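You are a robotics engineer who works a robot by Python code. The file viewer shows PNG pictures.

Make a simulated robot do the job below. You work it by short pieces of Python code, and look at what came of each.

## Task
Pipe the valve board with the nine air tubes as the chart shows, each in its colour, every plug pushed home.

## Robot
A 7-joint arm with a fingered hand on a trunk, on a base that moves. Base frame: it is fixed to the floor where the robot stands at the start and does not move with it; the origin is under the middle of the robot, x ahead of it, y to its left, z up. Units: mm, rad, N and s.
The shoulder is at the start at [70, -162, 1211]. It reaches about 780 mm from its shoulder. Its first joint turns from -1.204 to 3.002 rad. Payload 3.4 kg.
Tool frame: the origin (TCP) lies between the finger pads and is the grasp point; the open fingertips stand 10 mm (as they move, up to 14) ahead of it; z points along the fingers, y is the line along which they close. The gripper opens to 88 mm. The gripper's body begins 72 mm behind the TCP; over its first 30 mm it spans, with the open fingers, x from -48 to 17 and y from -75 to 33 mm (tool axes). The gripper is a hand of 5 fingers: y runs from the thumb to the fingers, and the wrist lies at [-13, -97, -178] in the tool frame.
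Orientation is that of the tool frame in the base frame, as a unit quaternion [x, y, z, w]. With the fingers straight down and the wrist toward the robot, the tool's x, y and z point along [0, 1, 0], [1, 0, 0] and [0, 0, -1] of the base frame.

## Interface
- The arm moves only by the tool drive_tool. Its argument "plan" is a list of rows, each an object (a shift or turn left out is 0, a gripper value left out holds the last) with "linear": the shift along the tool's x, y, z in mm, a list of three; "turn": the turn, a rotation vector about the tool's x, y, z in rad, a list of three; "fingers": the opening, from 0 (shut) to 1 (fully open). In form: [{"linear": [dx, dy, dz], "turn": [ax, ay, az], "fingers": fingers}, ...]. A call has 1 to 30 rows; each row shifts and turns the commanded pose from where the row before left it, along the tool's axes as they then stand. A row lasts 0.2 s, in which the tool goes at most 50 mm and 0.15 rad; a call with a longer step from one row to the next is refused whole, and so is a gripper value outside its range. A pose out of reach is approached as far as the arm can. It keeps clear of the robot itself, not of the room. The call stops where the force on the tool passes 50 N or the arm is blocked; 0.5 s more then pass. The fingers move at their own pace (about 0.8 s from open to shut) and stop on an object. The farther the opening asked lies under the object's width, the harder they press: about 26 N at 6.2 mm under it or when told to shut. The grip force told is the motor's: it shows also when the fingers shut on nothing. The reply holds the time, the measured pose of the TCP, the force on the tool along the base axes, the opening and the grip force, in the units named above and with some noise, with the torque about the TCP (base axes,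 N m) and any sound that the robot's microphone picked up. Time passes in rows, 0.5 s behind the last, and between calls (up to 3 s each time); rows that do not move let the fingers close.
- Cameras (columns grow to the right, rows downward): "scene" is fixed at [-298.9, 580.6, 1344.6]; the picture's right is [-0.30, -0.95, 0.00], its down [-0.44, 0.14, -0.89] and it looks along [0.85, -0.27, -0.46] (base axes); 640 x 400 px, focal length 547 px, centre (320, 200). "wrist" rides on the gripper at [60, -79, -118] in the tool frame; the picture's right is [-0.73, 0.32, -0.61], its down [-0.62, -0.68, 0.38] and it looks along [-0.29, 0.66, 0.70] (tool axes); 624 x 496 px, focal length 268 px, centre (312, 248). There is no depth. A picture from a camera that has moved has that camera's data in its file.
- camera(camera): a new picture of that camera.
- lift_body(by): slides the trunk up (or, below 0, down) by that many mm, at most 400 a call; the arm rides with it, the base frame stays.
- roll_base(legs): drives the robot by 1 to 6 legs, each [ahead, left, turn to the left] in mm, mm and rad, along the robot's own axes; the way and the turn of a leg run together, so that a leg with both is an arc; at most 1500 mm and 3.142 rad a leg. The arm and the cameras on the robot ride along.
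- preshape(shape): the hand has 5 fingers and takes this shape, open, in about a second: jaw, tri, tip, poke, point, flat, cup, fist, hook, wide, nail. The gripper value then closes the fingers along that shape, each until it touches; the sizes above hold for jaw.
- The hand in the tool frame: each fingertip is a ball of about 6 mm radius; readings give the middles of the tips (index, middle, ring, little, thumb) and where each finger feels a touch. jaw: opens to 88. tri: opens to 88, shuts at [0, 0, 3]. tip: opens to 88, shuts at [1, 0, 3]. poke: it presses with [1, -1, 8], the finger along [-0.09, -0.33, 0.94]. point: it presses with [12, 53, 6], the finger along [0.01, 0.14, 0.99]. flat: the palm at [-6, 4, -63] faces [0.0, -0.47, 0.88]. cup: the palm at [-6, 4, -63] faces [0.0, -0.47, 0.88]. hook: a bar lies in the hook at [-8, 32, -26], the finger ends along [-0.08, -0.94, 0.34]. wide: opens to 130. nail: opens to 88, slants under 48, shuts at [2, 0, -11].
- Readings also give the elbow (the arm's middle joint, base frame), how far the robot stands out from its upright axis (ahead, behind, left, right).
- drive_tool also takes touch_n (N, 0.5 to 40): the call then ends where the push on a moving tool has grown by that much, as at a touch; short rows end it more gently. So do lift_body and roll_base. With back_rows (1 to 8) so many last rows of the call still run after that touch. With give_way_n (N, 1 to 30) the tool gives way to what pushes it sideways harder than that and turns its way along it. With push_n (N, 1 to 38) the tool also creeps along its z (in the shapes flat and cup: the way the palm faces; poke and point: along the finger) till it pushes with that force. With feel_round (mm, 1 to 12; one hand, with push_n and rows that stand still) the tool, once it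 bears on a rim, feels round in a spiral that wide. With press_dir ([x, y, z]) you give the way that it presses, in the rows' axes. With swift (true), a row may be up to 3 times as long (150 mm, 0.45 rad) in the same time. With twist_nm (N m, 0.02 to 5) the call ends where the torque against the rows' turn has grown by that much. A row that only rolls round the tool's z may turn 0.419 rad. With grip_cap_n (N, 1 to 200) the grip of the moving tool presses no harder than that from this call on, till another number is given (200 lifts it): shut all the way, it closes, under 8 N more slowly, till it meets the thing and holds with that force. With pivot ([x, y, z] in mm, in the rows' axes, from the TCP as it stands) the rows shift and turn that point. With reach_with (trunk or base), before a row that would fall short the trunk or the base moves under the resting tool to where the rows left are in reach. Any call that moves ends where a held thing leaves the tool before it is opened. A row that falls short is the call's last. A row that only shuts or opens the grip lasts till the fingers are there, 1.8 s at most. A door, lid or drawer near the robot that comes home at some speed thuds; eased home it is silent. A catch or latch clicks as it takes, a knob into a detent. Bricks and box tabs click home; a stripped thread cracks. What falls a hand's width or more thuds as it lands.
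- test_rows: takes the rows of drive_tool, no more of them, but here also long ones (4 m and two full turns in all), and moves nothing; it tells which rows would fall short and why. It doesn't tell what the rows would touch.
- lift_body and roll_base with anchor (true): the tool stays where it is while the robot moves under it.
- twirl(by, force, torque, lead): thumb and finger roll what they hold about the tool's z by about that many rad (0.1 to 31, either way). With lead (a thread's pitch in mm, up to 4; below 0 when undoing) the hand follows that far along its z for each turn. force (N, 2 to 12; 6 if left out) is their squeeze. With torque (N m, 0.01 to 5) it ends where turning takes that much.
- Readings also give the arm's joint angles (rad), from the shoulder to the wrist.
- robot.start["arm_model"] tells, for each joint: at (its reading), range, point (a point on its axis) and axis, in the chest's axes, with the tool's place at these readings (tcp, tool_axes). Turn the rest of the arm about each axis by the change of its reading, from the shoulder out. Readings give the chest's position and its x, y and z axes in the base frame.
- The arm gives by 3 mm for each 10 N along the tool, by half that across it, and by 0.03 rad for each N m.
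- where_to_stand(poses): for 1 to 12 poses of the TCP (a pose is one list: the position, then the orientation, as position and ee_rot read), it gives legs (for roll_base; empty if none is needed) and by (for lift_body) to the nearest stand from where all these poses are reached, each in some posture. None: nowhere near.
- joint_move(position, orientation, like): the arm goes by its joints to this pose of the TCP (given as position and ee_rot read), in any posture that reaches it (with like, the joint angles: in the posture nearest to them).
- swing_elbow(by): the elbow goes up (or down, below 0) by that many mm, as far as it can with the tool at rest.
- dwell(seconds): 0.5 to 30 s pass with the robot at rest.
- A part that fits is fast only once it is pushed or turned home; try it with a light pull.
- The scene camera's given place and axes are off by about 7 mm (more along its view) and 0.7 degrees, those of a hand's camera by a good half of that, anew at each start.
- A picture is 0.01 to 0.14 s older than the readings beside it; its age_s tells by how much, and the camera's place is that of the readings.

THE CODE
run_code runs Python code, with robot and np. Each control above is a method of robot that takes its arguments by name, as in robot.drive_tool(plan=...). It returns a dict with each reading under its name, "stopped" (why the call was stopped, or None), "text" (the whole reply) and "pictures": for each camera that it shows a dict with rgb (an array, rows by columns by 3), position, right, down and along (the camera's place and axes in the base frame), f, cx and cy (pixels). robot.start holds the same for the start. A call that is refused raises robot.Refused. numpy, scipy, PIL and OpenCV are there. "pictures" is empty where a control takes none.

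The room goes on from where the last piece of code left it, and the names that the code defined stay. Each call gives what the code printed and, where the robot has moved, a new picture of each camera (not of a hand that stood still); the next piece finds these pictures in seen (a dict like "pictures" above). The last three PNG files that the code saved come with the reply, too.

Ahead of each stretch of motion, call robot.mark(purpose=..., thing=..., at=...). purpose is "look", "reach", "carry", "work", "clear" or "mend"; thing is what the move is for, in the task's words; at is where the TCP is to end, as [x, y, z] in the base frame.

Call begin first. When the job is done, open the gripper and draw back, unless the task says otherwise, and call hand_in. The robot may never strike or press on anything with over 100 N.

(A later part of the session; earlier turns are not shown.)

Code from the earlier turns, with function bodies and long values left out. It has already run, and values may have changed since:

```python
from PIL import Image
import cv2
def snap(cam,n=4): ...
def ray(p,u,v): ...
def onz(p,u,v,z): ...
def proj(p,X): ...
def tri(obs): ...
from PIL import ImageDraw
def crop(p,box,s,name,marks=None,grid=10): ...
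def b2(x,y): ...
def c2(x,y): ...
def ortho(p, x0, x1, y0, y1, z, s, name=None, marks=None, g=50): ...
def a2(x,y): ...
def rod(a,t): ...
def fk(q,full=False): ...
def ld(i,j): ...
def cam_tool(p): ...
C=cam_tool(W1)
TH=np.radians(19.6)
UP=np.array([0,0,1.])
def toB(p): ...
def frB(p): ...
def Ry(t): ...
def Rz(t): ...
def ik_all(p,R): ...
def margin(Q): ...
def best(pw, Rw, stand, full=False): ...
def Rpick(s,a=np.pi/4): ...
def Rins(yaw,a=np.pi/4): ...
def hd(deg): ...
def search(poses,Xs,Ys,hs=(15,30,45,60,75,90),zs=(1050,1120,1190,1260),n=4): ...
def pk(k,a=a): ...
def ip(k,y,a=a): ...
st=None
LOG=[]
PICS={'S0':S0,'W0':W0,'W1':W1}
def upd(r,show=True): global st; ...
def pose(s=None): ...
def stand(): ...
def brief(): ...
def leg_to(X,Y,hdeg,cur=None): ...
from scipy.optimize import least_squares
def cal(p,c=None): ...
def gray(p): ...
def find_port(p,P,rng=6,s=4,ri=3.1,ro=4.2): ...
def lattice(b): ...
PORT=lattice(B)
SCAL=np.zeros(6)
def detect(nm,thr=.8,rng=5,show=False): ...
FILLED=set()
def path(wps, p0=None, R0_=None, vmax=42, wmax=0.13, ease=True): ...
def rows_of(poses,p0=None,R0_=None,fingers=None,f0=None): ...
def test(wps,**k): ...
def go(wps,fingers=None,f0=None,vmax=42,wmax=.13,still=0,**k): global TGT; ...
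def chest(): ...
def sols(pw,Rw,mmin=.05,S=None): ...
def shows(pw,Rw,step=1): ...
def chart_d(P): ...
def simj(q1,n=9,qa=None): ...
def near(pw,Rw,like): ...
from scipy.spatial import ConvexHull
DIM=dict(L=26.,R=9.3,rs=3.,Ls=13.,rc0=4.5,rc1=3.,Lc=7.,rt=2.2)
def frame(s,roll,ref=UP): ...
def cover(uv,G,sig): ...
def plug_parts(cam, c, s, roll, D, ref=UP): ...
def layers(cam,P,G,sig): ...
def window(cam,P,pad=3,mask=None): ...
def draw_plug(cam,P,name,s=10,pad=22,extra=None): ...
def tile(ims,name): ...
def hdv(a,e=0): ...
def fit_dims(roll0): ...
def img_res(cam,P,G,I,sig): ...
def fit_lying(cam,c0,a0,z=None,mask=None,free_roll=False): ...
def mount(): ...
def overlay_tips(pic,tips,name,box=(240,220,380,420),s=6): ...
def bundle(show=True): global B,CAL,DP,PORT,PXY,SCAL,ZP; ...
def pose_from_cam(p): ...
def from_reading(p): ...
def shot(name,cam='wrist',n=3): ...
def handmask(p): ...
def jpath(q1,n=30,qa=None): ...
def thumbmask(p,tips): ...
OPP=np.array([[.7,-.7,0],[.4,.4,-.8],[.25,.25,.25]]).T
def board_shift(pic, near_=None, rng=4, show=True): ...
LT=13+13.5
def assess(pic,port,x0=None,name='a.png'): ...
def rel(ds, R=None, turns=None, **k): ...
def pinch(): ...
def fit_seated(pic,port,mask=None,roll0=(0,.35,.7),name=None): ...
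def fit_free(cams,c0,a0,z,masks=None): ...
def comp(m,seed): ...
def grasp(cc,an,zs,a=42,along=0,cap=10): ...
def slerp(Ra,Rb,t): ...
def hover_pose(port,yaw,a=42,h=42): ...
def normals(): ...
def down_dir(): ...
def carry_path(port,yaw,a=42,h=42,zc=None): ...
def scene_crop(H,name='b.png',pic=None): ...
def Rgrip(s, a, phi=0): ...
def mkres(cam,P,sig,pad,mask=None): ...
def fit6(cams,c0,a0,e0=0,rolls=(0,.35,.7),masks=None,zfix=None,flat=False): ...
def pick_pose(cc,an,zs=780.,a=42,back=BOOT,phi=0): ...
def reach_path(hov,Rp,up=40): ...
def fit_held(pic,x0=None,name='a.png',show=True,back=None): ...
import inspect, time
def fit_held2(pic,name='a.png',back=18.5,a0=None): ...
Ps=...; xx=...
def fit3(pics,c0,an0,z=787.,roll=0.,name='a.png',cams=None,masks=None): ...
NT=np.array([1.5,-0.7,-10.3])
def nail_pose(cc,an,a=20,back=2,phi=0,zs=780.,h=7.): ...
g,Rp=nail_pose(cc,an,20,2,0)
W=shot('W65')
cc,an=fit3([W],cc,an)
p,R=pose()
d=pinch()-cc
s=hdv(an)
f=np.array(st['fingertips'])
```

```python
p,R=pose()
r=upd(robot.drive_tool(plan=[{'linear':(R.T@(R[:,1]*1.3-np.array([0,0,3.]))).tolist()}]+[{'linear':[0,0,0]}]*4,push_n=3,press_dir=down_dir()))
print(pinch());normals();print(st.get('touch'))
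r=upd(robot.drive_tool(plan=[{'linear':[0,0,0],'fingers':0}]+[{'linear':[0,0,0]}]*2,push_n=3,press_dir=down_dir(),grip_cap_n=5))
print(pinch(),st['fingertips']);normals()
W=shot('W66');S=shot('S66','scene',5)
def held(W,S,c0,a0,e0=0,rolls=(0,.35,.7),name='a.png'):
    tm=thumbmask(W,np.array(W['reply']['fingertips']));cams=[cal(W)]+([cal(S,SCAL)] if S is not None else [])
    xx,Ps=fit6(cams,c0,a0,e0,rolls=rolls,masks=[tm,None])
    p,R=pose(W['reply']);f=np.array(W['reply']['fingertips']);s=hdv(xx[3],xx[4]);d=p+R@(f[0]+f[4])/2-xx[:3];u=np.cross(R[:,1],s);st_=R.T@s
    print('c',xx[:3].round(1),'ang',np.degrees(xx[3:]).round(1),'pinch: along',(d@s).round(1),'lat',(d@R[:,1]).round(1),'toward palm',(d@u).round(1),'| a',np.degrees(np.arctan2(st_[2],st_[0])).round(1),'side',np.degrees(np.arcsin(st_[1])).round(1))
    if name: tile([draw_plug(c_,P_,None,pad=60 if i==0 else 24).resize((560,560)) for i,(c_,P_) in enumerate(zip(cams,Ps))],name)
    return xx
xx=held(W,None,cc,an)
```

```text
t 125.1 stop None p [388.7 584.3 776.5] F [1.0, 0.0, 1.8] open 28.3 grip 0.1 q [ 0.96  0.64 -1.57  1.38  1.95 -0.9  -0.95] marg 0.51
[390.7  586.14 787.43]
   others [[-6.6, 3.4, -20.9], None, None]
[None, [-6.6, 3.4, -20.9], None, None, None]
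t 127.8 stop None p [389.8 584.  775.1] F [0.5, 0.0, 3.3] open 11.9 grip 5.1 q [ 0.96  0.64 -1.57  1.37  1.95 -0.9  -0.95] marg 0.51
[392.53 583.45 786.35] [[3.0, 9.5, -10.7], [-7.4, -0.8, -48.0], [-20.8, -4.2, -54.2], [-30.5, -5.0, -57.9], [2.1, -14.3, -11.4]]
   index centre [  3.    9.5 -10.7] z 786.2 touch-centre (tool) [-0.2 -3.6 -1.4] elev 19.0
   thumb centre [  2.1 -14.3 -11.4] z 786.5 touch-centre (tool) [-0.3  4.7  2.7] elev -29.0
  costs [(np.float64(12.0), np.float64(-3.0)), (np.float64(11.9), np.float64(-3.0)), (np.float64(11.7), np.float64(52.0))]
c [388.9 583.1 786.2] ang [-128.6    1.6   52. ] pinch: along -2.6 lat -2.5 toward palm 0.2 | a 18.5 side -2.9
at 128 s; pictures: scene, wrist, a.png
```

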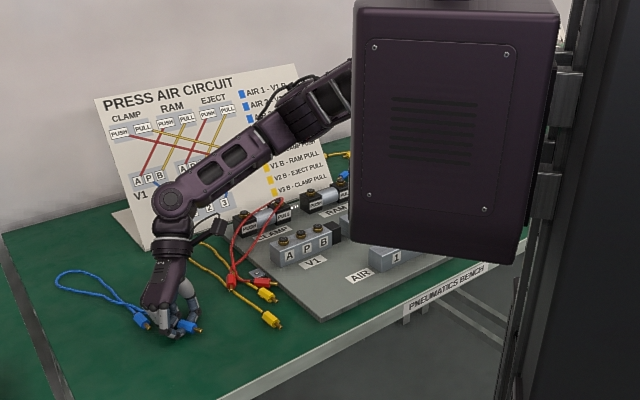

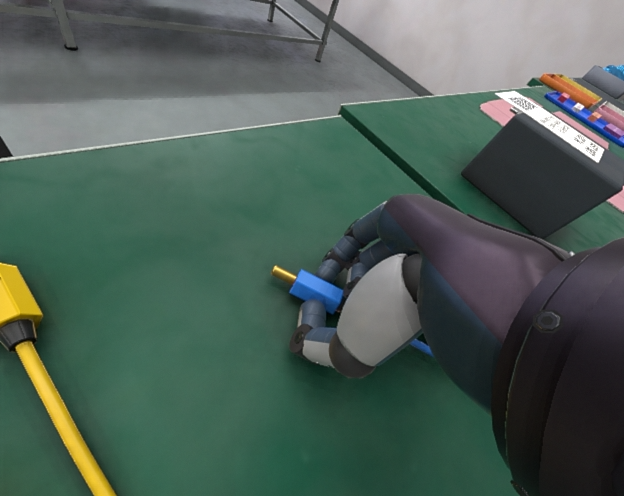

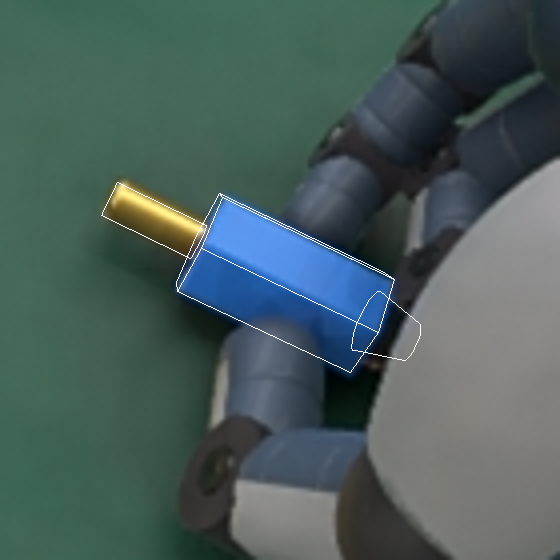

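```python
p,R=pose()
robot.mark(purpose='carry',thing='blue tube plug to V1 P',at=(p+[0,0,26]).tolist())
r=rel([[0,0,4],[0,0,11],[0,0,19],[0,0,27]])
normals()
W=shot('W67');S=shot('S67','scene',5)
xx=held(W,S,pinch()+hdv(an)*2.6,xx[3])
```

```text
t 129.0 stop None p [389.1 582.8 800.5] F [0.2, -0.6, -0.2] open 10.3 grip 4.9 q [ 1.    0.68 -1.57  1.46  1.93 -0.91 -0.87] marg 0.5
  moved [-0.7 -1.2 25.4] asked [ 0  0 27] None [2.9, 9.1, -11.3] [1.8, -14.2, -10.9]
   index centre [  2.9   9.1 -11.3] z 812.1 touch-centre (tool) [-0.3 -3.7 -0.2] elev 1.0
   thumb centre [  1.8 -14.2 -10.9] z 811.3 touch-centre (tool) [-0.3  5.1  1.1] elev -12.0
  costs [(np.float64(9.7), np.float64(-11.0)), (np.float64(9.7), np.float64(-11.0)), (np.float64(9.7), np.float64(49.0))]
c [388.7 581.2 811.1] ang [-128.8    0.9  -11.3] pinch: along -3.0 lat -1.9 toward palm 0.7 | a 19.2 side -2.6
at 129 s; pictures: scene, wrist, a.png
```

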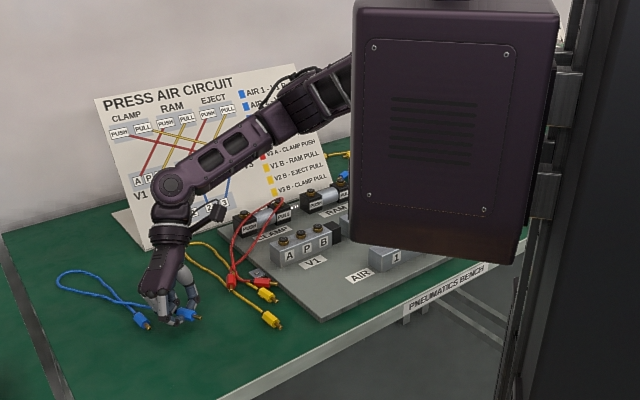

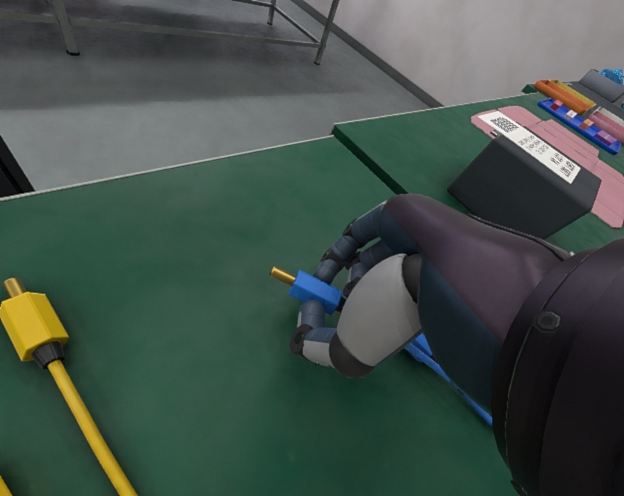

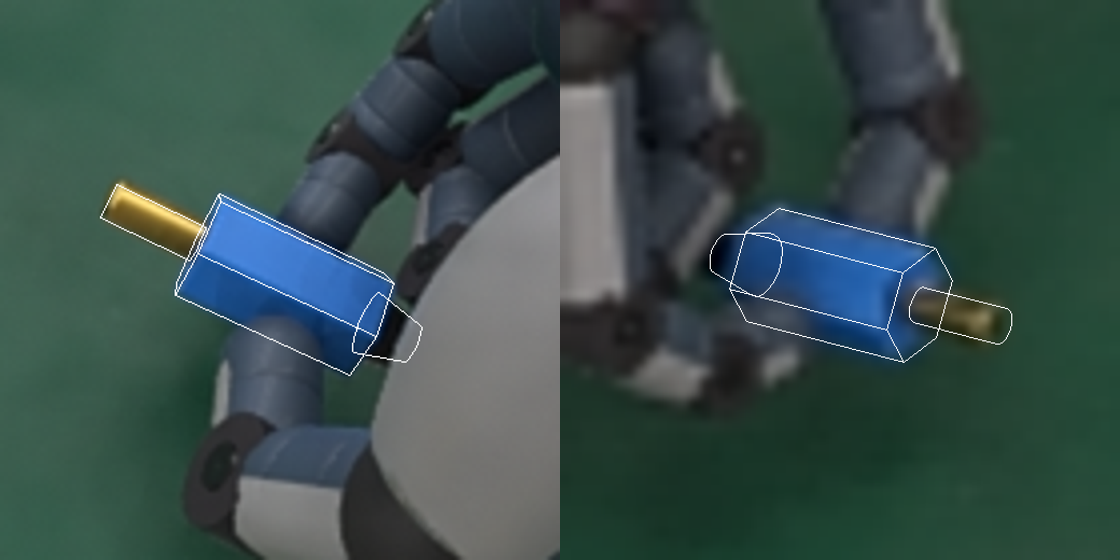

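```python
r=upd(robot.drive_tool(plan=[{'linear':[0,0,0],'fingers':0}]+[{'linear':[0,0,0]}]*3,grip_cap_n=12))
print(st['fingertips']);normals()
W=shot('W68');S=shot('S68','scene',5)
xx=held(W,S,xx[:3],xx[3])
```

```text
t 129.8 stop None p [389.2 583.  800.3] F [0.9, -0.1, 0.1] open 8.6 grip 12.5 q [ 1.    0.68 -1.57  1.46  1.93 -0.91 -0.87] marg 0.5
[[3.9, 8.4, -11.3], [-7.0, -1.5, -48.6], [-21.0, -4.0, -55.1], [-31.1, -4.6, -58.7], [2.1, -13.4, -10.9]]
   index centre [  3.9   8.4 -11.3] z 812.3 touch-centre (tool) [ 0.9 -4.  -1. ] elev 17.0
   thumb centre [  2.1 -13.4 -10.9] z 811.2 touch-centre (tool) [0.  4.1 0.9] elev -11.0
  costs [(np.float64(15.0), np.float64(1.0)), (np.float64(9.4), np.float64(44.0)), (np.float64(9.4), np.float64(44.0))]
c [389.  581.1 811.4] ang [-126.     2.    44.3] pinch: along -2.4 lat -1.4 toward palm 0.4 | a 18.2 side -5.3
at 130 s; pictures: scene, wrist, a.png
```

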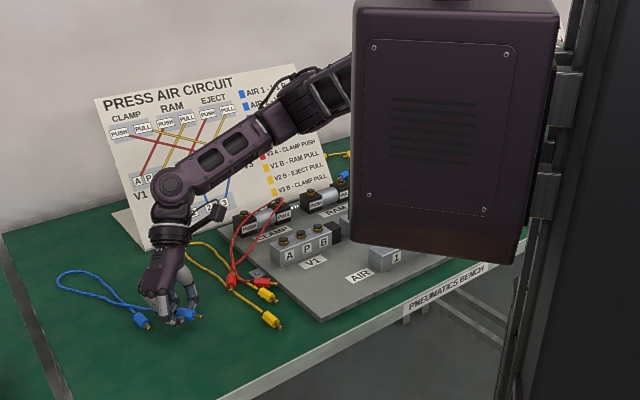

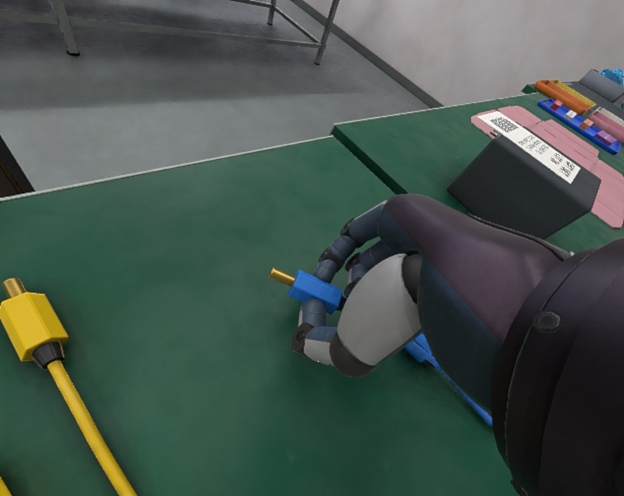

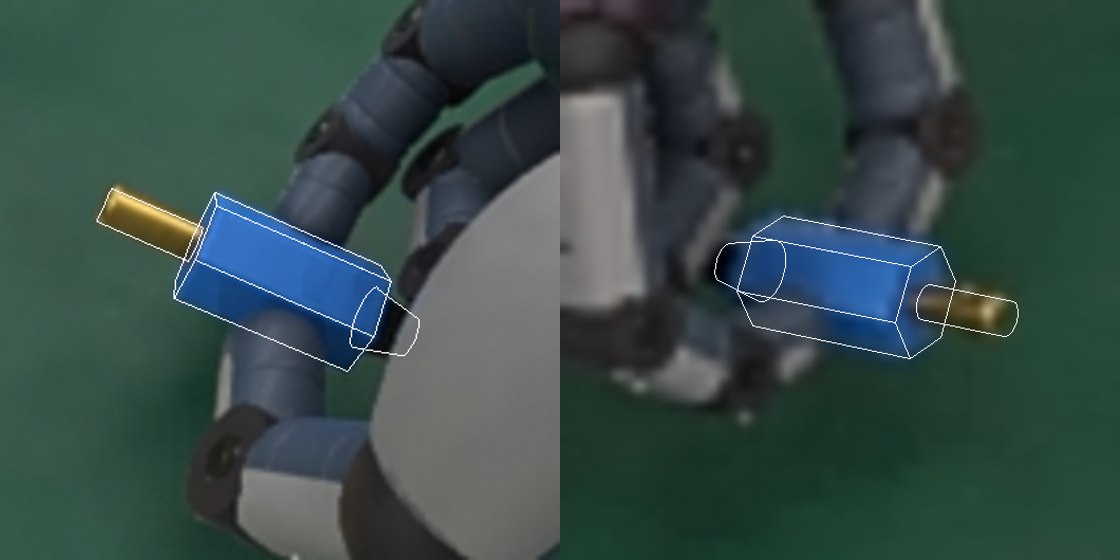

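```python
print({k:toB(v).round(0).tolist() for k,v in PORT.items()})
def intool(xx,L=None):
    p,R=pose(L) if L else pose();return R.T@(xx[:3]-p),R.T@hdv(xx[3],xx[4])
def Rvert(s_t,yaw):
    # tool orientation that points s_t straight down, tool y heading = yaw (bench, deg)
    yw=Rz(TH+np.radians(yaw))@np.array([1.,0,0]);yt=np.array([0,1.,0]);yt=yt-s_t*(yt@s_t);yt/=np.linalg.norm(yt)
    A=np.array([s_t,yt,np.cross(s_t,yt)]).T;B=np.array([-UP,yw,np.cross(-UP,yw)]).T
    return B@A.T
def over(port,c_t,s_t,yaw,h):
    R=Rvert(s_t,yaw);return PORT[port]+[0,0,h]-R@(c_t+s_t*LT),R
c_t,s_t=intool(xx);print(c_t,s_t)
def carry2(ph,Ri,zc=None):
    p,R=pose();zc=zc or ph[2]+25
    def at(t,z): q=p*(1-t)+ph*t;q[2]=z;return q
    return [(at(.12,p[2]+(zc-p[2])*.55),slerp(R,Ri,.12)),(at(.45,zc),slerp(R,Ri,.5)),(at(.97,ph[2]+16),Ri),(ph,Ri)]
for yaw in (110,122,135):
    ph,Ri=over('V1P',c_t,s_t,yaw,14);w=carry2(ph,Ri);print(yaw,ph,'cam',toB(ph+Ri@C['position']),'wrist',toB(ph+Ri@[-13,-97,-178]))
    test(w+[(ph-[0,0,30],Ri)],vmax=42,wmax=.13)
print(stand())
```

```text
{'V1A': [621.0, 203.0, 837.0], 'V1P': [621.0, 165.0, 837.0], 'V1B': [621.0, 127.0, 837.0], 'CLpush': [751.0, 209.0, 838.0], 'CLpull': [751.0, 129.0, 838.0], 'AIR1': [501.0, 57.0, 837.0], 'V2A': [621.0, 43.0, 837.0], 'V2P': [621.0, 5.0, 837.0], 'V2B': [621.0, -33.0, 837.0], 'RAMpush': [751.0, 49.0, 838.0], 'RAMpull': [751.0, -31.0, 838.0], 'AIR2': [501.0, -3.0, 837.0], 'V3A': [621.0, -117.0, 837.0], 'V3P': [621.0, -155.0, 837.0], 'V3B': [621.0, -193.0, 837.0], 'EJpush': [751.0, -111.0, 838.0], 'EJpull': [751.0, -191.0, 838.0], 'AIR3': [501.0, -63.0, 837.0]}
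[ 5.31 -1.08 -9.88] [ 0.95 -0.09  0.31]
110 [537.62 371.15 879.97] cam [535.38  51.98 850.29] wrist [511.02  16.18 938.53]
15 every row is in reach
fingertips at the last pose, as now bent (base frame): [[523.0, 370.0, 851.0], [505.0, 340.0, 872.0], [506.0, 336.0, 887.0], [507.0, 334.0, 897.0], [536.0, 354.0, 850.0]]
122 [535.84 372.63 879.97] cam [560.69  36.66 850.29] wrist [544.29  -3.42 938.53]
15 every row is in reach
fingertips at the last pose, as now bent (base frame): [[521.0, 369.0, 851.0], [510.0, 336.0, 872.0], [512.0, 332.0, 887.0], [513.0, 331.0, 898.0], [538.0, 356.0, 851.0]]
135 [533.61 373.78 879.97] cam [591.03  26.4  850.29] wrist [584.07 -16.34 938.53]
15 would fall short: row 9 (row 9: the arm can't take that pose from this posture; short by 7.0 mm and 0.052 rad; another posture of the arm reaches the last pose; with reach_with the robot looks for a place from which the rows are in reach)
fingertips at the last pose, as now bent (base frame): [[520.0, 367.0, 851.0], [517.0, 332.0, 872.0], [520.0, 329.0, 887.0], [521.0, 328.0, 897.0], [540.0, 358.0, 851.0]]
(np.float64(198.85822740121344), np.float64(233.52365061134017), np.float64(0.6319154666091114), 1212.1)
at 130 s; pictures: scene, wrist
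```

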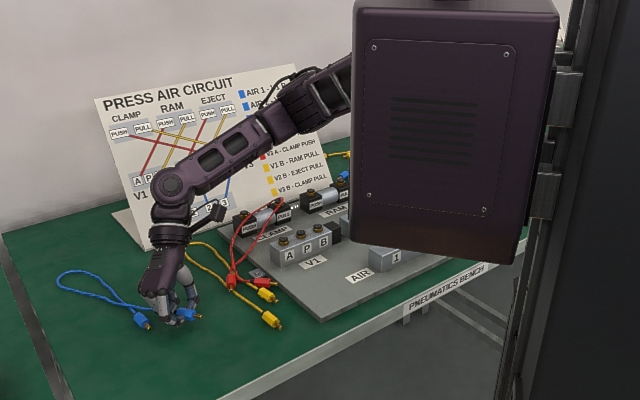

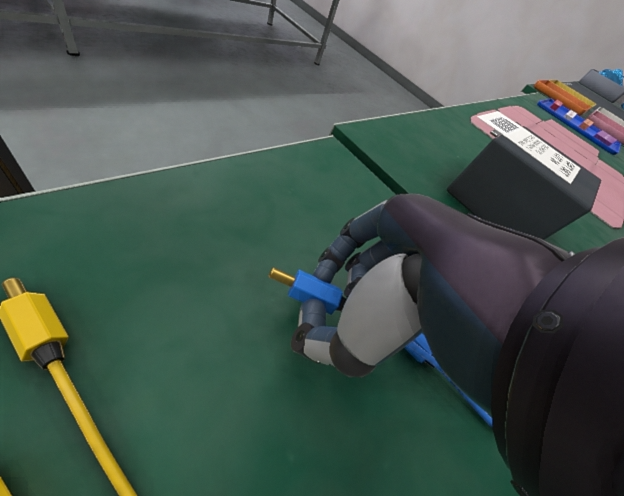

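```python
ph,Ri=over('V1P',c_t,s_t,122,20);w=carry2(ph,Ri,ph[2]+25)
robot.mark(purpose='carry',thing='blue tube plug to V1 P',at=(ph-[0,0,33]).tolist())
r=go(w,vmax=34,wmax=.11)
print(st['elbow'],toB(np.array(st['elbow'])),st['fingertips']);normals()
W=shot('W69');S=shot('S69','scene',5)
p,R=pose();s_=R@s_t
xx=held(W,S,p+R@c_t,np.arctan2(s_[1],s_[0]),np.arcsin(s_[2]))
```

```text
t 134.0 stop None p [536.6 372.7 887.7] F [-0.7, -0.7, -0.4] open 8.5 grip 12.3 q [ 0.58  1.58 -1.9   1.99 -2.04 -0.96  1.6 ] marg 0.46
  err [0.8 0.1 1.7] [ 1. -1. -4.]
[538.6, 85.0, 1187.3] [ 535.91 -100.6  1187.3 ] [[3.7, 9.2, -11.0], [-7.0, -1.5, -48.6], [-21.0, -4.0, -55.1], [-31.1, -4.6, -58.7], [3.7, -12.9, -11.4]]
   index centre [  3.7   9.2 -11. ] z 888.4 touch-centre (tool) [ 0.7 -4.3 -0.3] elev -13.0
   thumb centre [  3.7 -12.9 -11.4] z 886.5 touch-centre (tool) [-0.5  3.1  0. ] elev 14.0
  costs [(np.float64(13.1), np.float64(2832.0)), (np.float64(13.0), np.float64(2111.0)), (np.float64(13.2), np.float64(13.0))]
c [530.4 365.  885.3] ang [2175.3  -97.3 2111.5] pinch: along -2.1 lat -1.7 toward palm 2.1 | a 12.2 side -1.0
at 135 s; pictures: scene, wrist, a.png
```

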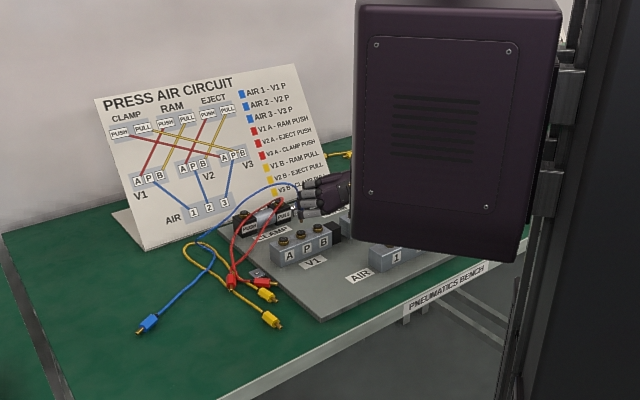

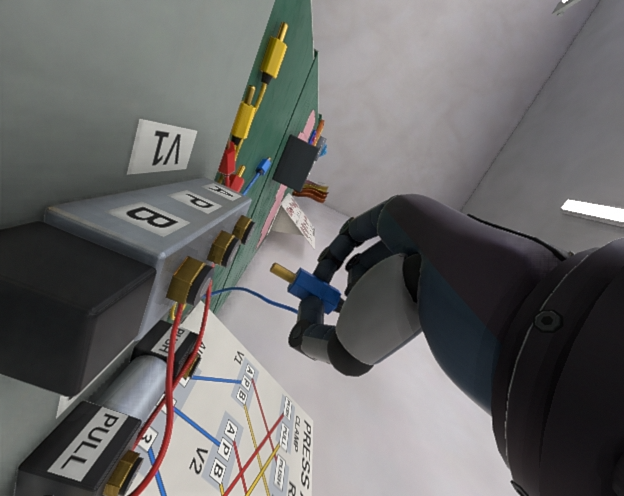

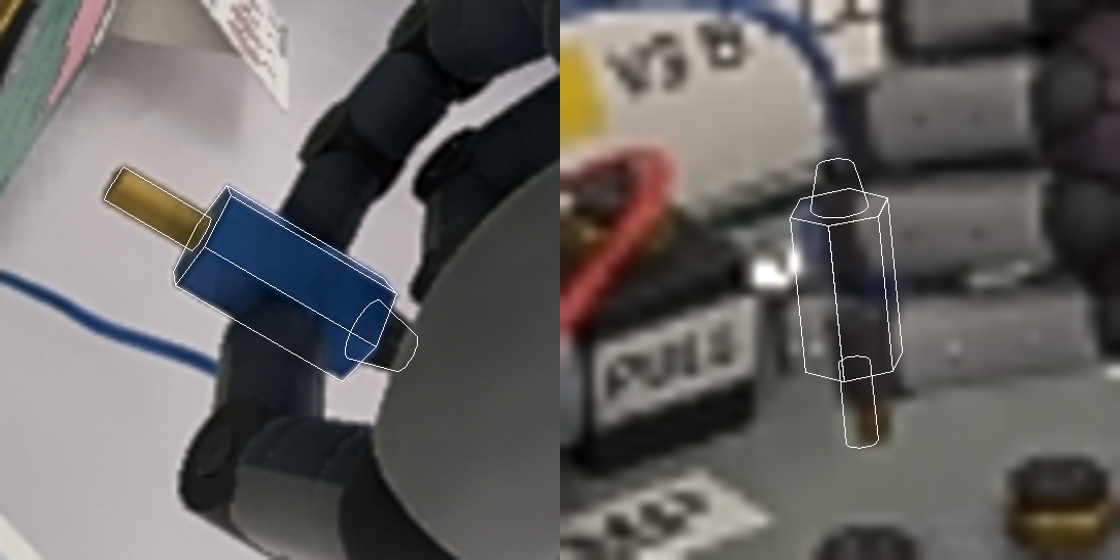

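```python
cw=cal(W)
crop(W,(155,200,315,320),7,'a.png',marks=proj(cw,np.array([PORT[k] for k in('V1A','V1P','V1B')])))
```

```text
at 135 s; pictures: a.png
```

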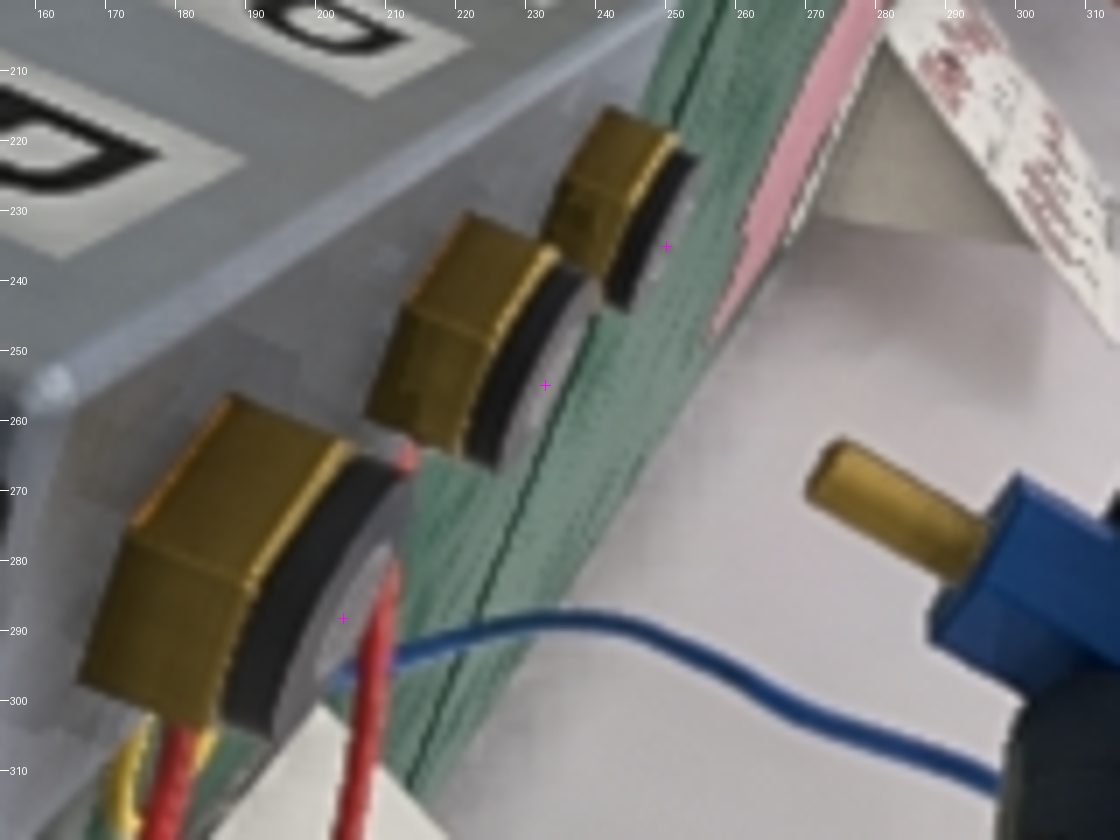

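```python
PD=dict(Rn=10.3,rd=8.8,hd=2.6,hn=7.5,rot=0.)
def port_parts(cam,P,D=None):
    D=D or PD;t=np.radians(60*np.arange(6))+TH+D['rot'];ring=np.stack([np.cos(t),np.sin(t),0*t],1)*D['Rn']
    t2=np.linspace(0,2*np.pi,24,endpoint=False);cir=np.stack([np.cos(t2),np.sin(t2),0*t2],1)
    T=P-UP*D['hd']+ring;B=T-UP*D['hn'];o=cam['position'];faces=[]
    for i in range(6):
        j=(i+1)%6;faces.append(np.array([T[i],T[j],B[j],B[i]]) if (ring[i]+ring[j])@(o-T[i])>0 else None)
    return dict(nut=np.concatenate([T,B]),faces=faces+[T if o[2]>T[0,2]+.5 else None],disc=np.concatenate([P+cir*D['rd'],P-UP*D['hd']+cir*D['rd']]),top=P+cir*D['rd'] if o[2]>P[2]+.5 else None,
                ring=P+cir*4.2 if o[2]>P[2]+.5 else None,hole=P+cir*3.1 if o[2]>P[2]+.5 else None)
def port_res(cam,Q,sig,pad,mask=None):
    h,w=cam['rgb'].shape[:2];uv=proj(cam,np.concatenate([Q['nut'],Q['disc']]))
    u0,v0=np.maximum(uv.min(0)-pad-1,0).astype(int);u1,v1=np.minimum(uv.max(0)+pad+2,[w,h]).astype(int)
    if u1-u0<8 or v1-v0<8: return None
    U,V=np.meshgrid(np.arange(u0,u1),np.arange(v0,v1));G=np.stack([U.ravel(),V.ravel()],1)+.5
    hh=ConvexHull(uv);dist=(G@hh.equations[:,:2].T+hh.equations[:,2]).max(1);k=dist<pad
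    hole=np.zeros((h,w),np.float32);kk=dist<pad-(.5 if sig<1 else 1.5);hole[V.ravel()[kk],U.ravel()[kk]]=1
    if mask is not None: k&=~mask[V.ravel(),U.ravel()]
    G=G[k]
    if len(G)<40: return None
    I=cam['rgb'][V.ravel()[k],U.ravel()[k]].astype(float)@OPP
    wgt=(1-hole)*(1 if mask is None else ~mask);im=cam['rgb'].astype(np.float32);bl=lambda x,s:cv2.GaussianBlur(x,(0,0),s)
    num=bl(im*wgt[...,None],1.5)+1e-3*bl(im*wgt[...,None],6);den=bl(wgt,1.5)+1e-3*bl(wgt,6)
    BG=(num/(den[...,None]+1e-12))[G[:,1].astype(int),G[:,0].astype(int)]@OPP
    def f(Q):
        cv_=lambda X:np.zeros(len(G)) if X is None else cover(proj(cam,X),G,sig)
        n=cv_(Q['nut']);fs=np.array([cv_(x) for x in Q['faces']])+1e-9;fs=fs/fs.sum(0)*n
        d=cv_(Q['disc']);t=np.minimum(cv_(Q['top']),d);rg=np.minimum(cv_(Q['ring']),t);ho=np.minimum(cv_(Q['hole']),rg)
        Lr=np.concatenate([fs*(1-d),[d-t,t-rg,rg-ho,ho]]);bg=np.clip(1-Lr.sum(0),0,1);A=Lr.T;J=I-BG*bg[:,None]
        col=np.linalg.solve(A.T@A+1e-2*np.eye(A.shape[1]),A.T@J);return (A@col-J).ravel()
    return f
def draw_polys(cam,polys,box,s,name=None):
    im=Image.fromarray(cam['rgb']).crop(box).resize(((box[2]-box[0])*s,(box[3]-box[1])*s),Image.BICUBIC);d=ImageDraw.Draw(im)
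    for X in polys:
        if X is None: continue
        q=proj(cam,X)
        try: q=(q[ConvexHull(q).vertices]-box[:2])*s
        except Exception: continue
        d.line([tuple(x) for x in np.concatenate([q,q[:1]])],fill='white')
    if name: im.save(name)
    return im
ks=['V1A','V1P','V1B'];keys=['Rn','rd','hd','hn','rot']
outs=[]
for rot0 in (0,np.pi/6):
    z=np.array([0,0,0,10.3,8.8,2.6,7.5,rot0])
    for sig,pad in((1.5,5),(.7,2.5),(.7,2.5)):
        mk=lambda z,k:port_parts(cw,PORT[k]+z[:3],dict(zip(keys,z[3:])))
        fs=[port_res(cw,mk(z,k),sig,pad) for k in ks]
        o=least_squares(lambda z:np.concatenate([f(mk(z,k)) for f,k in zip(fs,ks)]+[np.repeat(z[:3]*2,16)]),z,loss='soft_l1',f_scale=6,x_scale=[1,1,1,1,1,1,1,.1],max_nfev=15);z=o.x
    print(z,o.cost/len(o.fun));outs.append((o.cost/len(o.fun),z))
z=min(outs,key=lambda t:t[0])[1]
polys=[]
for k in ks:
    Q=mk(z,k);polys+=Q['faces']+[Q['disc'],Q['top']]
draw_polys(cw,polys,(155,200,315,320),7,'a.png');
```

```text
[-0.78 -0.23  0.02  9.6   8.18  3.22  6.74  0.02] 10.998592175438725
[-0.78 -0.24  0.02  9.59  8.18  3.22  6.75  1.07] 10.959367621043846
at 135 s; pictures: a.png
```

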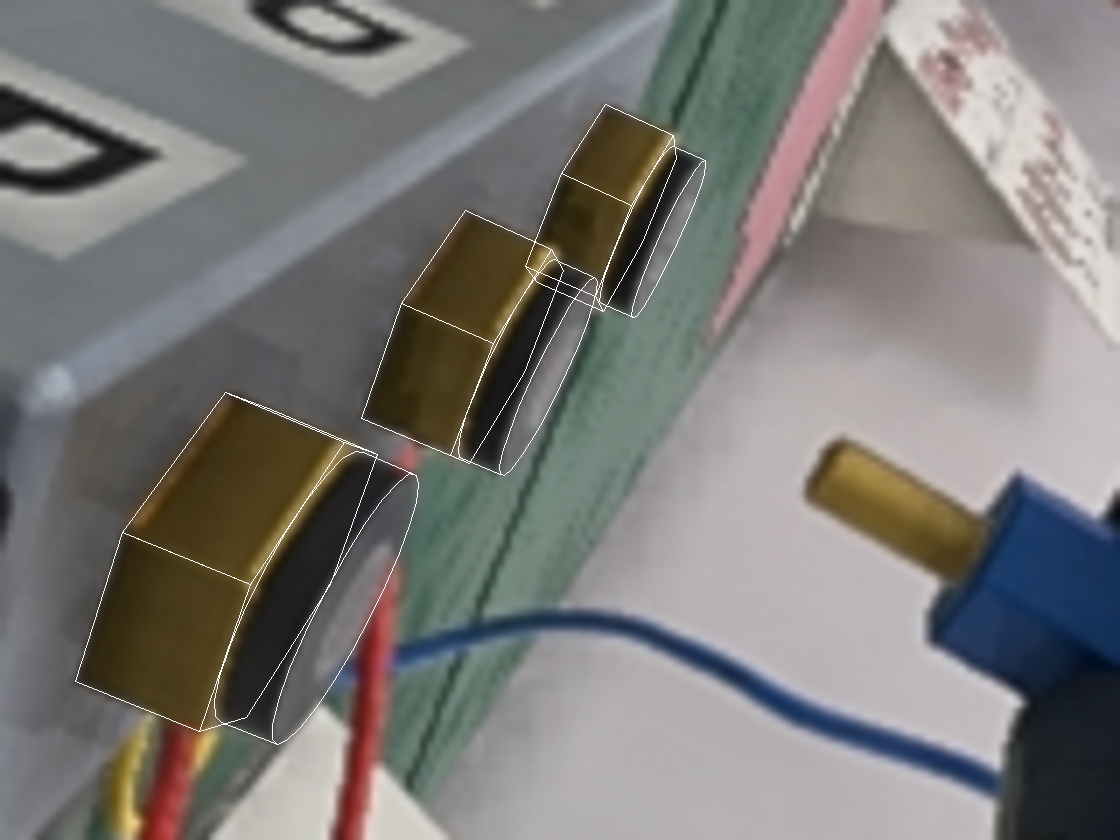

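```python
PD=dict(Rn=9.6,rd=8.1,hd=3.15,hn=6.8,rot=0.)
BASEPOLY=np.array([[334,345],[335,325],[339,308],[346,293],[356,278],[372,263],[395,250],[430,250],[430,390],[334,390]])
def nailmask(pic,grow=1.0):
    tips=np.array(pic['reply']['fingertips']);mt=mount();m=np.zeros(pic['rgb'].shape[:2],np.uint8)
    for t in np.linspace(0,1,8):
        X=tips[4]+t*np.array([0,-20,0.]);uv=proj(mt,X);r=mt['f']*(6.3+grow*.5)/((X-mt['position'])@mt['along'])
        cv2.circle(m,(int(round((uv[0]-.5)*16)),int(round((uv[1]-.5)*16))),int(r*16),1,-1,shift=4)
    cv2.fillPoly(m,[BASEPOLY.astype(np.int32)],1);return m>0
m=nailmask(W);im=W['rgb'].copy();e=cv2.morphologyEx(m.astype(np.uint8),cv2.MORPH_GRADIENT,np.ones((2,2),np.uint8))>0;im[e]=(255,0,255)
m2=nailmask(PICS['W68']);im2=PICS['W68']['rgb'].copy();e=cv2.morphologyEx(m2.astype(np.uint8),cv2.MORPH_GRADIENT,np.ones((2,2),np.uint8))>0;im2[e]=(255,0,255)
tile([Image.fromarray(i).crop((260,240,380,380)).resize((720,840),Image.BICUBIC) for i in (im,im2)],'a.png')
```

```text
at 135 s; pictures: a.png
```

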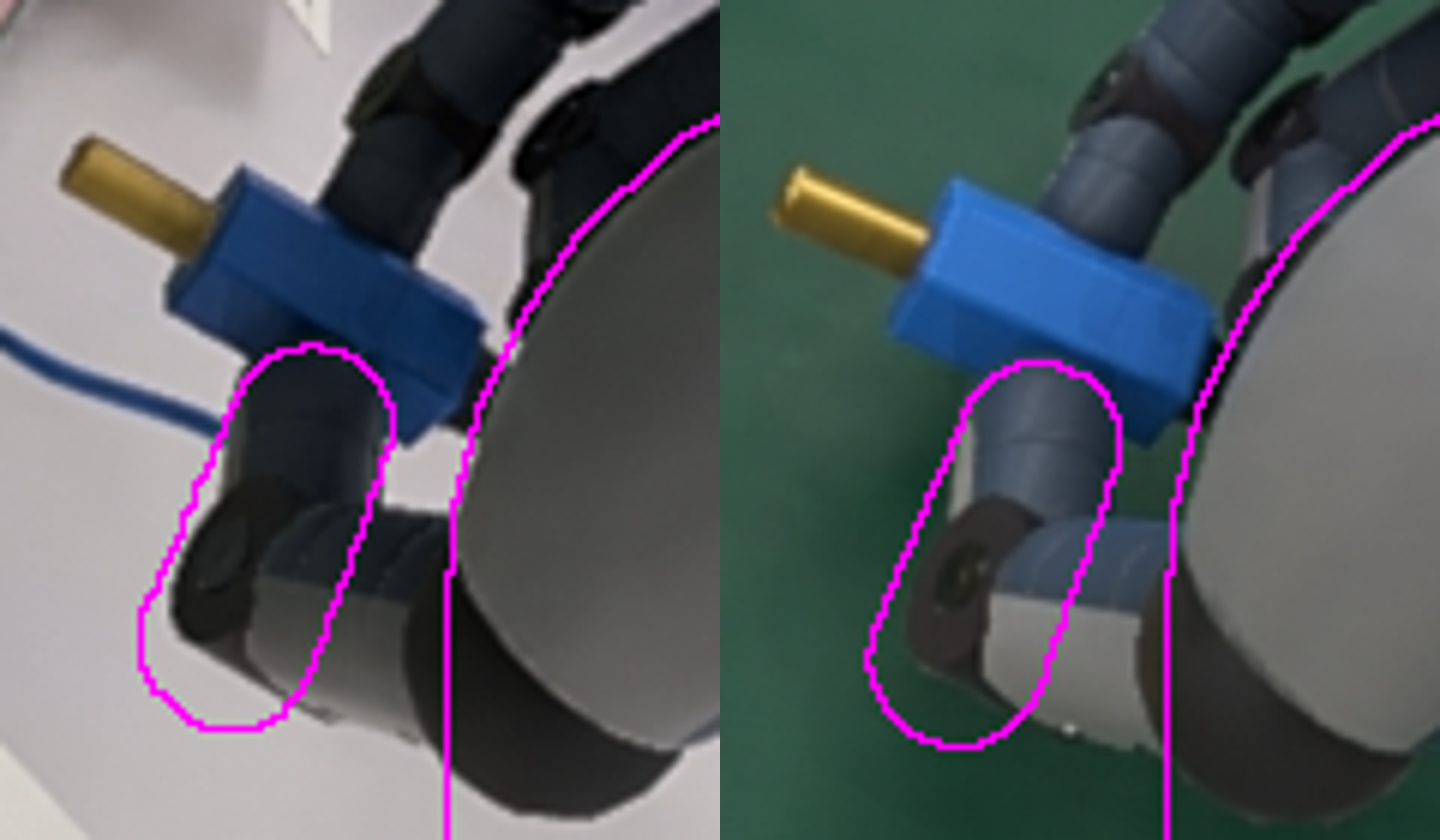

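```python
DY0=1.4
def nailmask(pic):
    tips=np.array(pic['reply']['fingertips']);mt=mount();m=np.zeros(pic['rgb'].shape[:2],np.uint8)
    for t in np.linspace(0,1,8):
        X=tips[4]+[0,1.3,0]+t*np.array([0,-20,-2.]);uv=proj(mt,X);r=mt['f']*7.0/((X-mt['position'])@mt['along'])
        cv2.circle(m,(int(round((uv[0]-.5)*16)),int(round((uv[1]-.5)*16))),int(r*16),1,-1,shift=4)
    cv2.fillPoly(m,[BASEPOLY.astype(np.int32)],1);return m>0
def svt(x): return np.array([np.cos(x[3])*np.cos(x[4]),np.sin(x[4]),np.sin(x[3])*np.cos(x[4])])
def fit_nail(pic,x0=None,name=None,wy=.6,extra_mask=None,show=True):
    mt=dict(mount());mt['rgb']=pic['rgb'];tips=np.array(pic['reply']['fingertips']);mid=(tips[0]+tips[4])/2+[0,DY0,0]
    tm=nailmask(pic);Y=np.array([0,1.,0])
    if extra_mask is not None: tm=tm|extra_mask
    mk=lambda x:plug_parts(mt,x[:3],svt(x),x[5],DIM,ref=Y)
    def prior(x):
        c,s=x[:3],svt(x);d=mid-c;d=d-s*(d@s);n=np.cross(s,Y)
        return np.array([d@Y/wy,(d@n)/2.,x[4]/.12])
    if x0 is None: starts=[np.r_[mid+2.5*svt([0,0,0,a_,0]),a_,0,rr] for a_ in(.12,.4) for rr in(-.25,.25)]
    else: starts=[np.r_[x0[:5],x0[5]+rr] for rr in(0,.4,-.4)]
    out=[]
    for x in starts:
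        x=np.array(x,float)
        for sig,pad in((2.2,7),(1.3,4.5),(.7,2.5)):
            g_=mkres(mt,mk(x),sig,pad,tm)
            o=least_squares(lambda x:np.concatenate([g_(mk(x)),np.repeat(prior(x)*4,16)]),x,loss='soft_l1',f_scale=6,x_scale=[1,1,1,.05,.05,.1],max_nfev=10,ftol=1e-4);x=o.x
        out.append((o.cost/len(o.fun),x))
    out.sort(key=lambda t:t[0]);x=out[0][1];x[5]=(x[5]+np.pi/6)%(np.pi/3)-np.pi/6;s=svt(x)
    if show: print('held c',x[:3].round(1),'a',np.degrees(x[3]).round(1),'side',np.degrees(x[4]).round(1),'roll',np.degrees(x[5]).round(),'ahead',round((x[:3]-mid)@s,1),'off',(prior(x)[:2]*[wy,2]).round(1),'cost',[round(t[0],1) for t in out],'tips',np.round([(t[1][:3]+svt(t[1])*LT) for t in out[:3]],1).tolist())
    if name: draw_plug(mt,mk(x),name,pad=40)
    return x
def plugmask(cam,c,s,grow=3):
    P=plug_parts(cam,c,s,0,DIM);m=np.zeros(cam['rgb'].shape[:2],np.uint8)
    for k in('body','stem','cone'):
        q=proj(cam,P[k]);cv2.fillConvexPoly(m,q[ConvexHull(q).vertices].round().astype(np.int32),1)
    return cv2.dilate(m,np.ones((2*grow+1,2*grow+1),np.uint8))>0
HANDPOLY=np.array([[312,275],[316,250],[350,212],[392,190],[624,190],[624,496],[480,496],[400,380],[330,380],[286,356],[292,320],[300,300]])
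def handm():
    m=np.zeros((496,624),np.uint8);cv2.fillPoly(m,[HANDPOLY.astype(np.int32)],1);return m>0
def port_shift(pic,port,mask=None,rmax=90,show=True):
    cam=cal(pic);ks=[k for k in PORT if np.linalg.norm(PORT[k]-PORT[port])<rmax and (PORT[k]-cam['position'])@cam['along']>25]
    mask=handm() if mask is None else mask|handm()
    for k in ks:
        if k in FILLED: mask=mask|plugmask(cam,PORT[k]+[0,0,13],-UP,1)
    d=np.zeros(3)
    for sig,pad in((2.2,7),(1.3,4.5),(.7,2.5)):
        fs=[(port_res(cam,port_parts(cam,PORT[k]+d),sig,pad,mask),k) for k in ks];fs=[t for t in fs if t[0] is not None]
        o=least_squares(lambda d:np.concatenate([f(port_parts(cam,PORT[k]+d)) for f,k in fs]+[np.repeat(d*4/[1.3,1.3,1.],16)]),d,loss='soft_l1',f_scale=6,max_nfev=10,ftol=1e-4);d=o.x
    if show: print('port shift',toB(d).round(1),[k for _,k in fs],'cost',round(o.cost/len(o.fun),1))
    return d
def look(port,x0=None,name='a.png',pic=None,nm=None,scene=True,wy=.6):
    W=pic or shot(nm or 'W%d'%len(LOG));x=fit_nail(W,x0,wy=wy);p,R=pose(W['reply']);cam=cal(W);c=p+R@x[:3];s=R@svt(x)
    d=port_shift(W,port,plugmask(cam,c,s,2));P=PORT[port]+d;tip=c+s*LT
    print('tip-port (bench)',toB(tip-P).round(1),'axis',toB(s).round(2),'tilt',np.degrees(np.arccos(-s[2])).round(1))
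    if name:
        Pp=plug_parts(cam,c,s,x[5],DIM,ref=R[:,1]);Q=port_parts(cam,P);uv=proj(cam,np.array([P,c]));m=uv.mean(0);e=max(50,np.linalg.norm(uv[0]-uv[1])/2+32)
        box=(int(m[0]-e),int(m[1]-e*.75),int(m[0]+e),int(m[1]+e*.75))
        im=draw_polys(cam,Pp['faces']+[Pp['stem']]+Q['faces']+[Q['disc'],np.array([P+[0,0,.1],P+[.2,0,0],P+[0,.2,0],P+[0,0,8]])],box,max(3,int(420/e)))
        ims=[im]
        if scene:
            Sx=shot('S%d'%len(LOG),'scene',6);SC=cal(Sx,SCAL);u,v=proj(SC,PORT[port]).astype(int);b=(u-14,v-32,u+14,v+10)
            if 14<u<626:
                im2=Image.fromarray(Sx['rgb']).crop(b).resize((28*15,42*15),Image.BICUBIC);dd=ImageDraw.Draw(im2)
                for X in(PORT[port],tip-d):
                    q=(proj(SC,X)-b[:2])*15;dd.line([q[0]-6,q[1],q[0]+6,q[1]],fill='magenta');dd.line([q[0],q[1]-6,q[0],q[1]+6],fill='magenta')
                ims.append(im2)
        tile(ims,name)
    return dict(x=x,c=c,s=s,tip=tip,P=P,p=p,R=R,W=W,d=d)
t0=time.time();H=look('V1P',pic=W);print(time.time()-t0)
```

```text
held c [ 5.6 -0.4 -9.2] a 12.8 side -0.8 roll 19.0 ahead 2.3 off [-0.  -1.6] cost [np.float64(11.9), np.float64(12.0), np.float64(12.1), np.float64(15.1)] tips [[31.4, -0.8, -3.3], [31.4, -0.8, -3.3], [31.4, -0.9, -3.4]]
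port shift [-0.8 -0.1  0. ] ['V1A', 'V1P', 'V1B'] cost 11.0
tip-port (bench) [-1.5  1.3 21.5] axis [-0.12  0.02 -0.99] tilt 6.9
12.096226453781128
at 135 s; pictures: a.png
```

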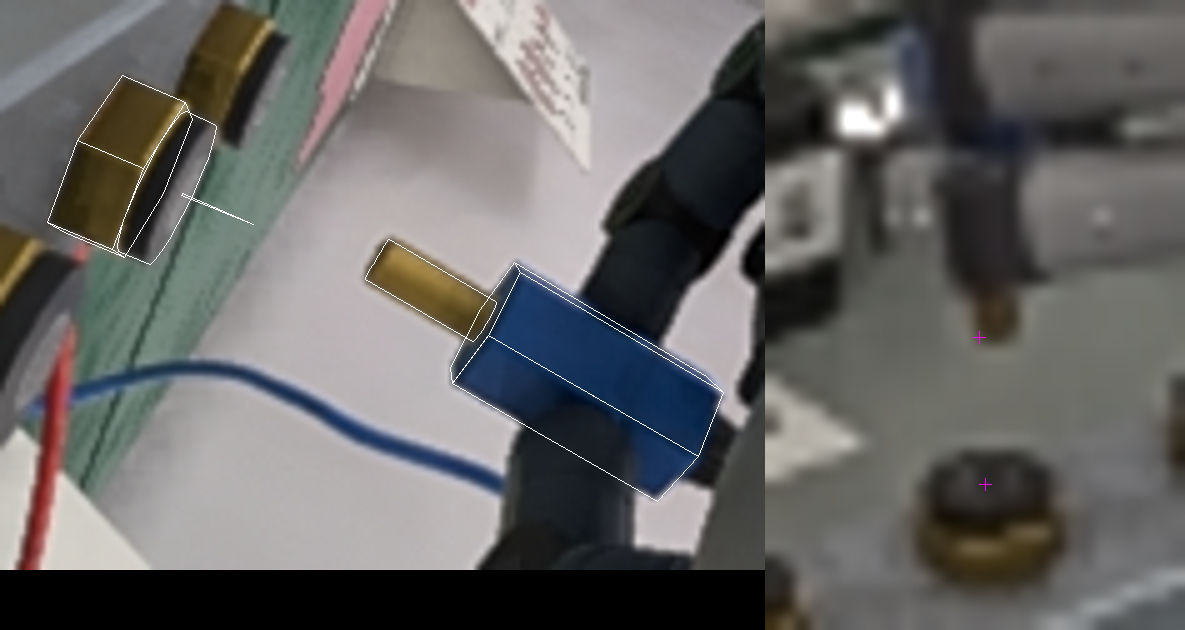

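```python
DY0=.3
H=look('V1P',H['x'],pic=W,name=None)
def move_tip(H,h,**k):
    d=H['P']+[0,0,h]-H['tip'];n=max(1,int(np.ceil(np.linalg.norm(d)/9)))
    fr=[1.] if n==1 else list(1-(1-np.arange(1,n+1)/n)**1.5)
    return rel([d*t for t in fr],**k)
r=move_tip(H,2.5)
H=look('V1P',H['x'])
```

```text
held c [ 5.6 -0.5 -9.3] a 12.9 side -0.7 roll 19.0 ahead 2.3 off [-1.1 -1.5] cost [np.float64(12.1), np.float64(12.1), np.float64(12.1)] tips [[31.5, -0.9, -3.4], [31.5, -0.9, -3.4], [31.5, -0.9, -3.4]]
port shift [-0.8 -0.1  0. ] ['V1A', 'V1P', 'V1B'] cost 11.0
tip-port (bench) [-1.5  1.2 21.5] axis [-0.12  0.02 -0.99] tilt 6.9
t 135.7 stop None p [537.3 371.6 868. ] F [0.3, -0.9, -1.0] open 8.5 grip 12.1 q [ 0.55  1.52 -1.91  1.92 -2.03 -0.99  1.59] marg 0.42
  moved [  0.7  -1.1 -19.7] asked [  1.8  -0.6 -19. ] None [3.7, 9.2, -11.0] [3.7, -12.9, -11.4]
held c [ 5.5 -0.4 -9.2] a 12.8 side -0.9 roll 20.0 ahead 2.2 off [-1.2 -1.6] cost [np.float64(14.7), np.float64(14.7), np.float64(15.2)] tips [[31.4, -0.8, -3.3], [31.4, -0.8, -3.3], [31.7, -1.2, -3.8]]
port shift [-1.   0.8 -0.3] ['V1A', 'V1P', 'V1B'] cost 13.9
tip-port (bench) [-1.  -0.8  2.1] axis [-0.12  0.02 -0.99] tilt 6.9
at 136 s; pictures: scene, wrist, a.png
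```

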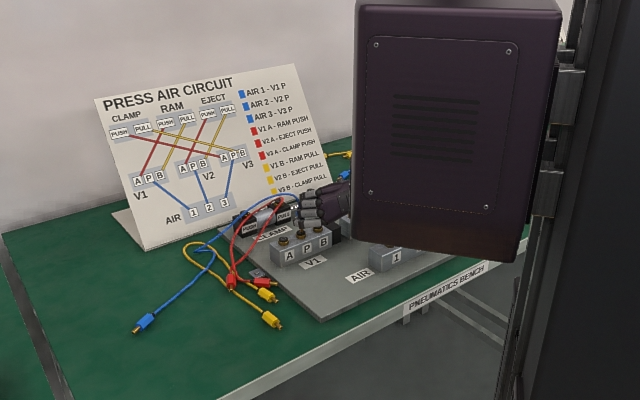

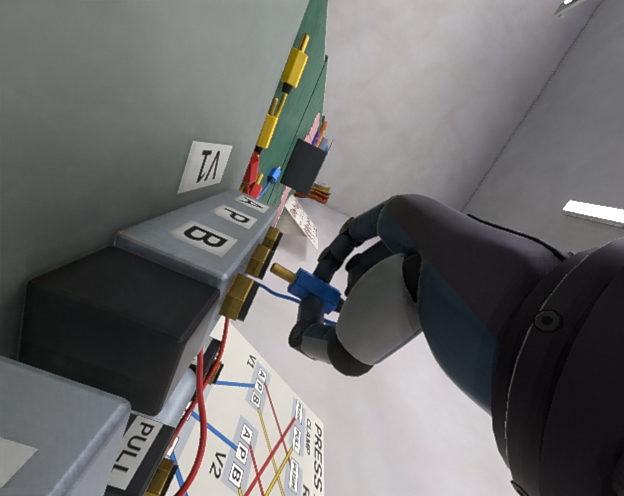

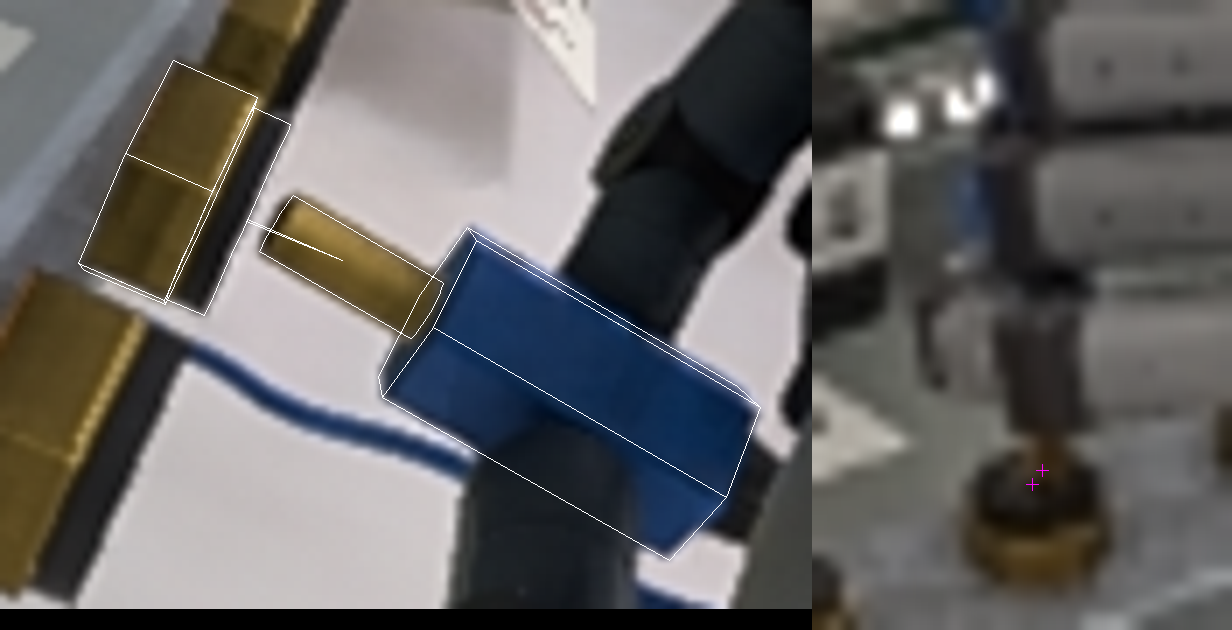

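```python
robot.mark(purpose='work',thing='blue tube plug into V1 P',at=(pose()[0]-[0,0,16]).tolist())
r=rel([frB(np.array(d)) for d in ([1.2,.9,-.8],[1.2,.9,-3],[.6,.9,-5.5],[-.6,1,-8])],touch_n=8)
normals()
H=look('V1P',H['x'])
```

```text
t 137.1 stop None p [535.5 372.1 861.4] F [-0.5, 0.1, 3.7] open 8.2 grip 12.2 q [ 0.54  1.5  -1.91  1.9  -2.02 -1.01  1.58] marg 0.4
  moved [-1.8  0.5 -6.6] asked [-0.9  0.7 -8. ] None [3.7, 9.2, -11.0] [2.0, -13.0, -12.3]
   index centre [  3.7   9.2 -11. ] z 862.1 touch-centre (tool) [ 0.4 -3.   0. ] elev -13.0
   thumb centre [  2.  -13.  -12.3] z 862.0 touch-centre (tool) [-0.3  4.1  1. ] elev 5.0
held c [ 4.   0.1 -8.2] a 16.3 side -2.7 roll 15.0 ahead 1.9 off [-1.8 -3. ] cost [np.float64(14.2), np.float64(14.4), np.float64(16.6)] tips [[29.4, -1.1, -0.8], [29.4, -1.1, -0.8], [29.3, -1.1, -0.6]]
port shift [-1.7  0.6 -0.1] ['V1A', 'V1P', 'V1B'] cost 20.2
tip-port (bench) [ 1.   1.8 -3.6] axis [-0.05  0.03 -1.  ] tilt 3.1
at 137 s; pictures: scene, wrist, a.png
```

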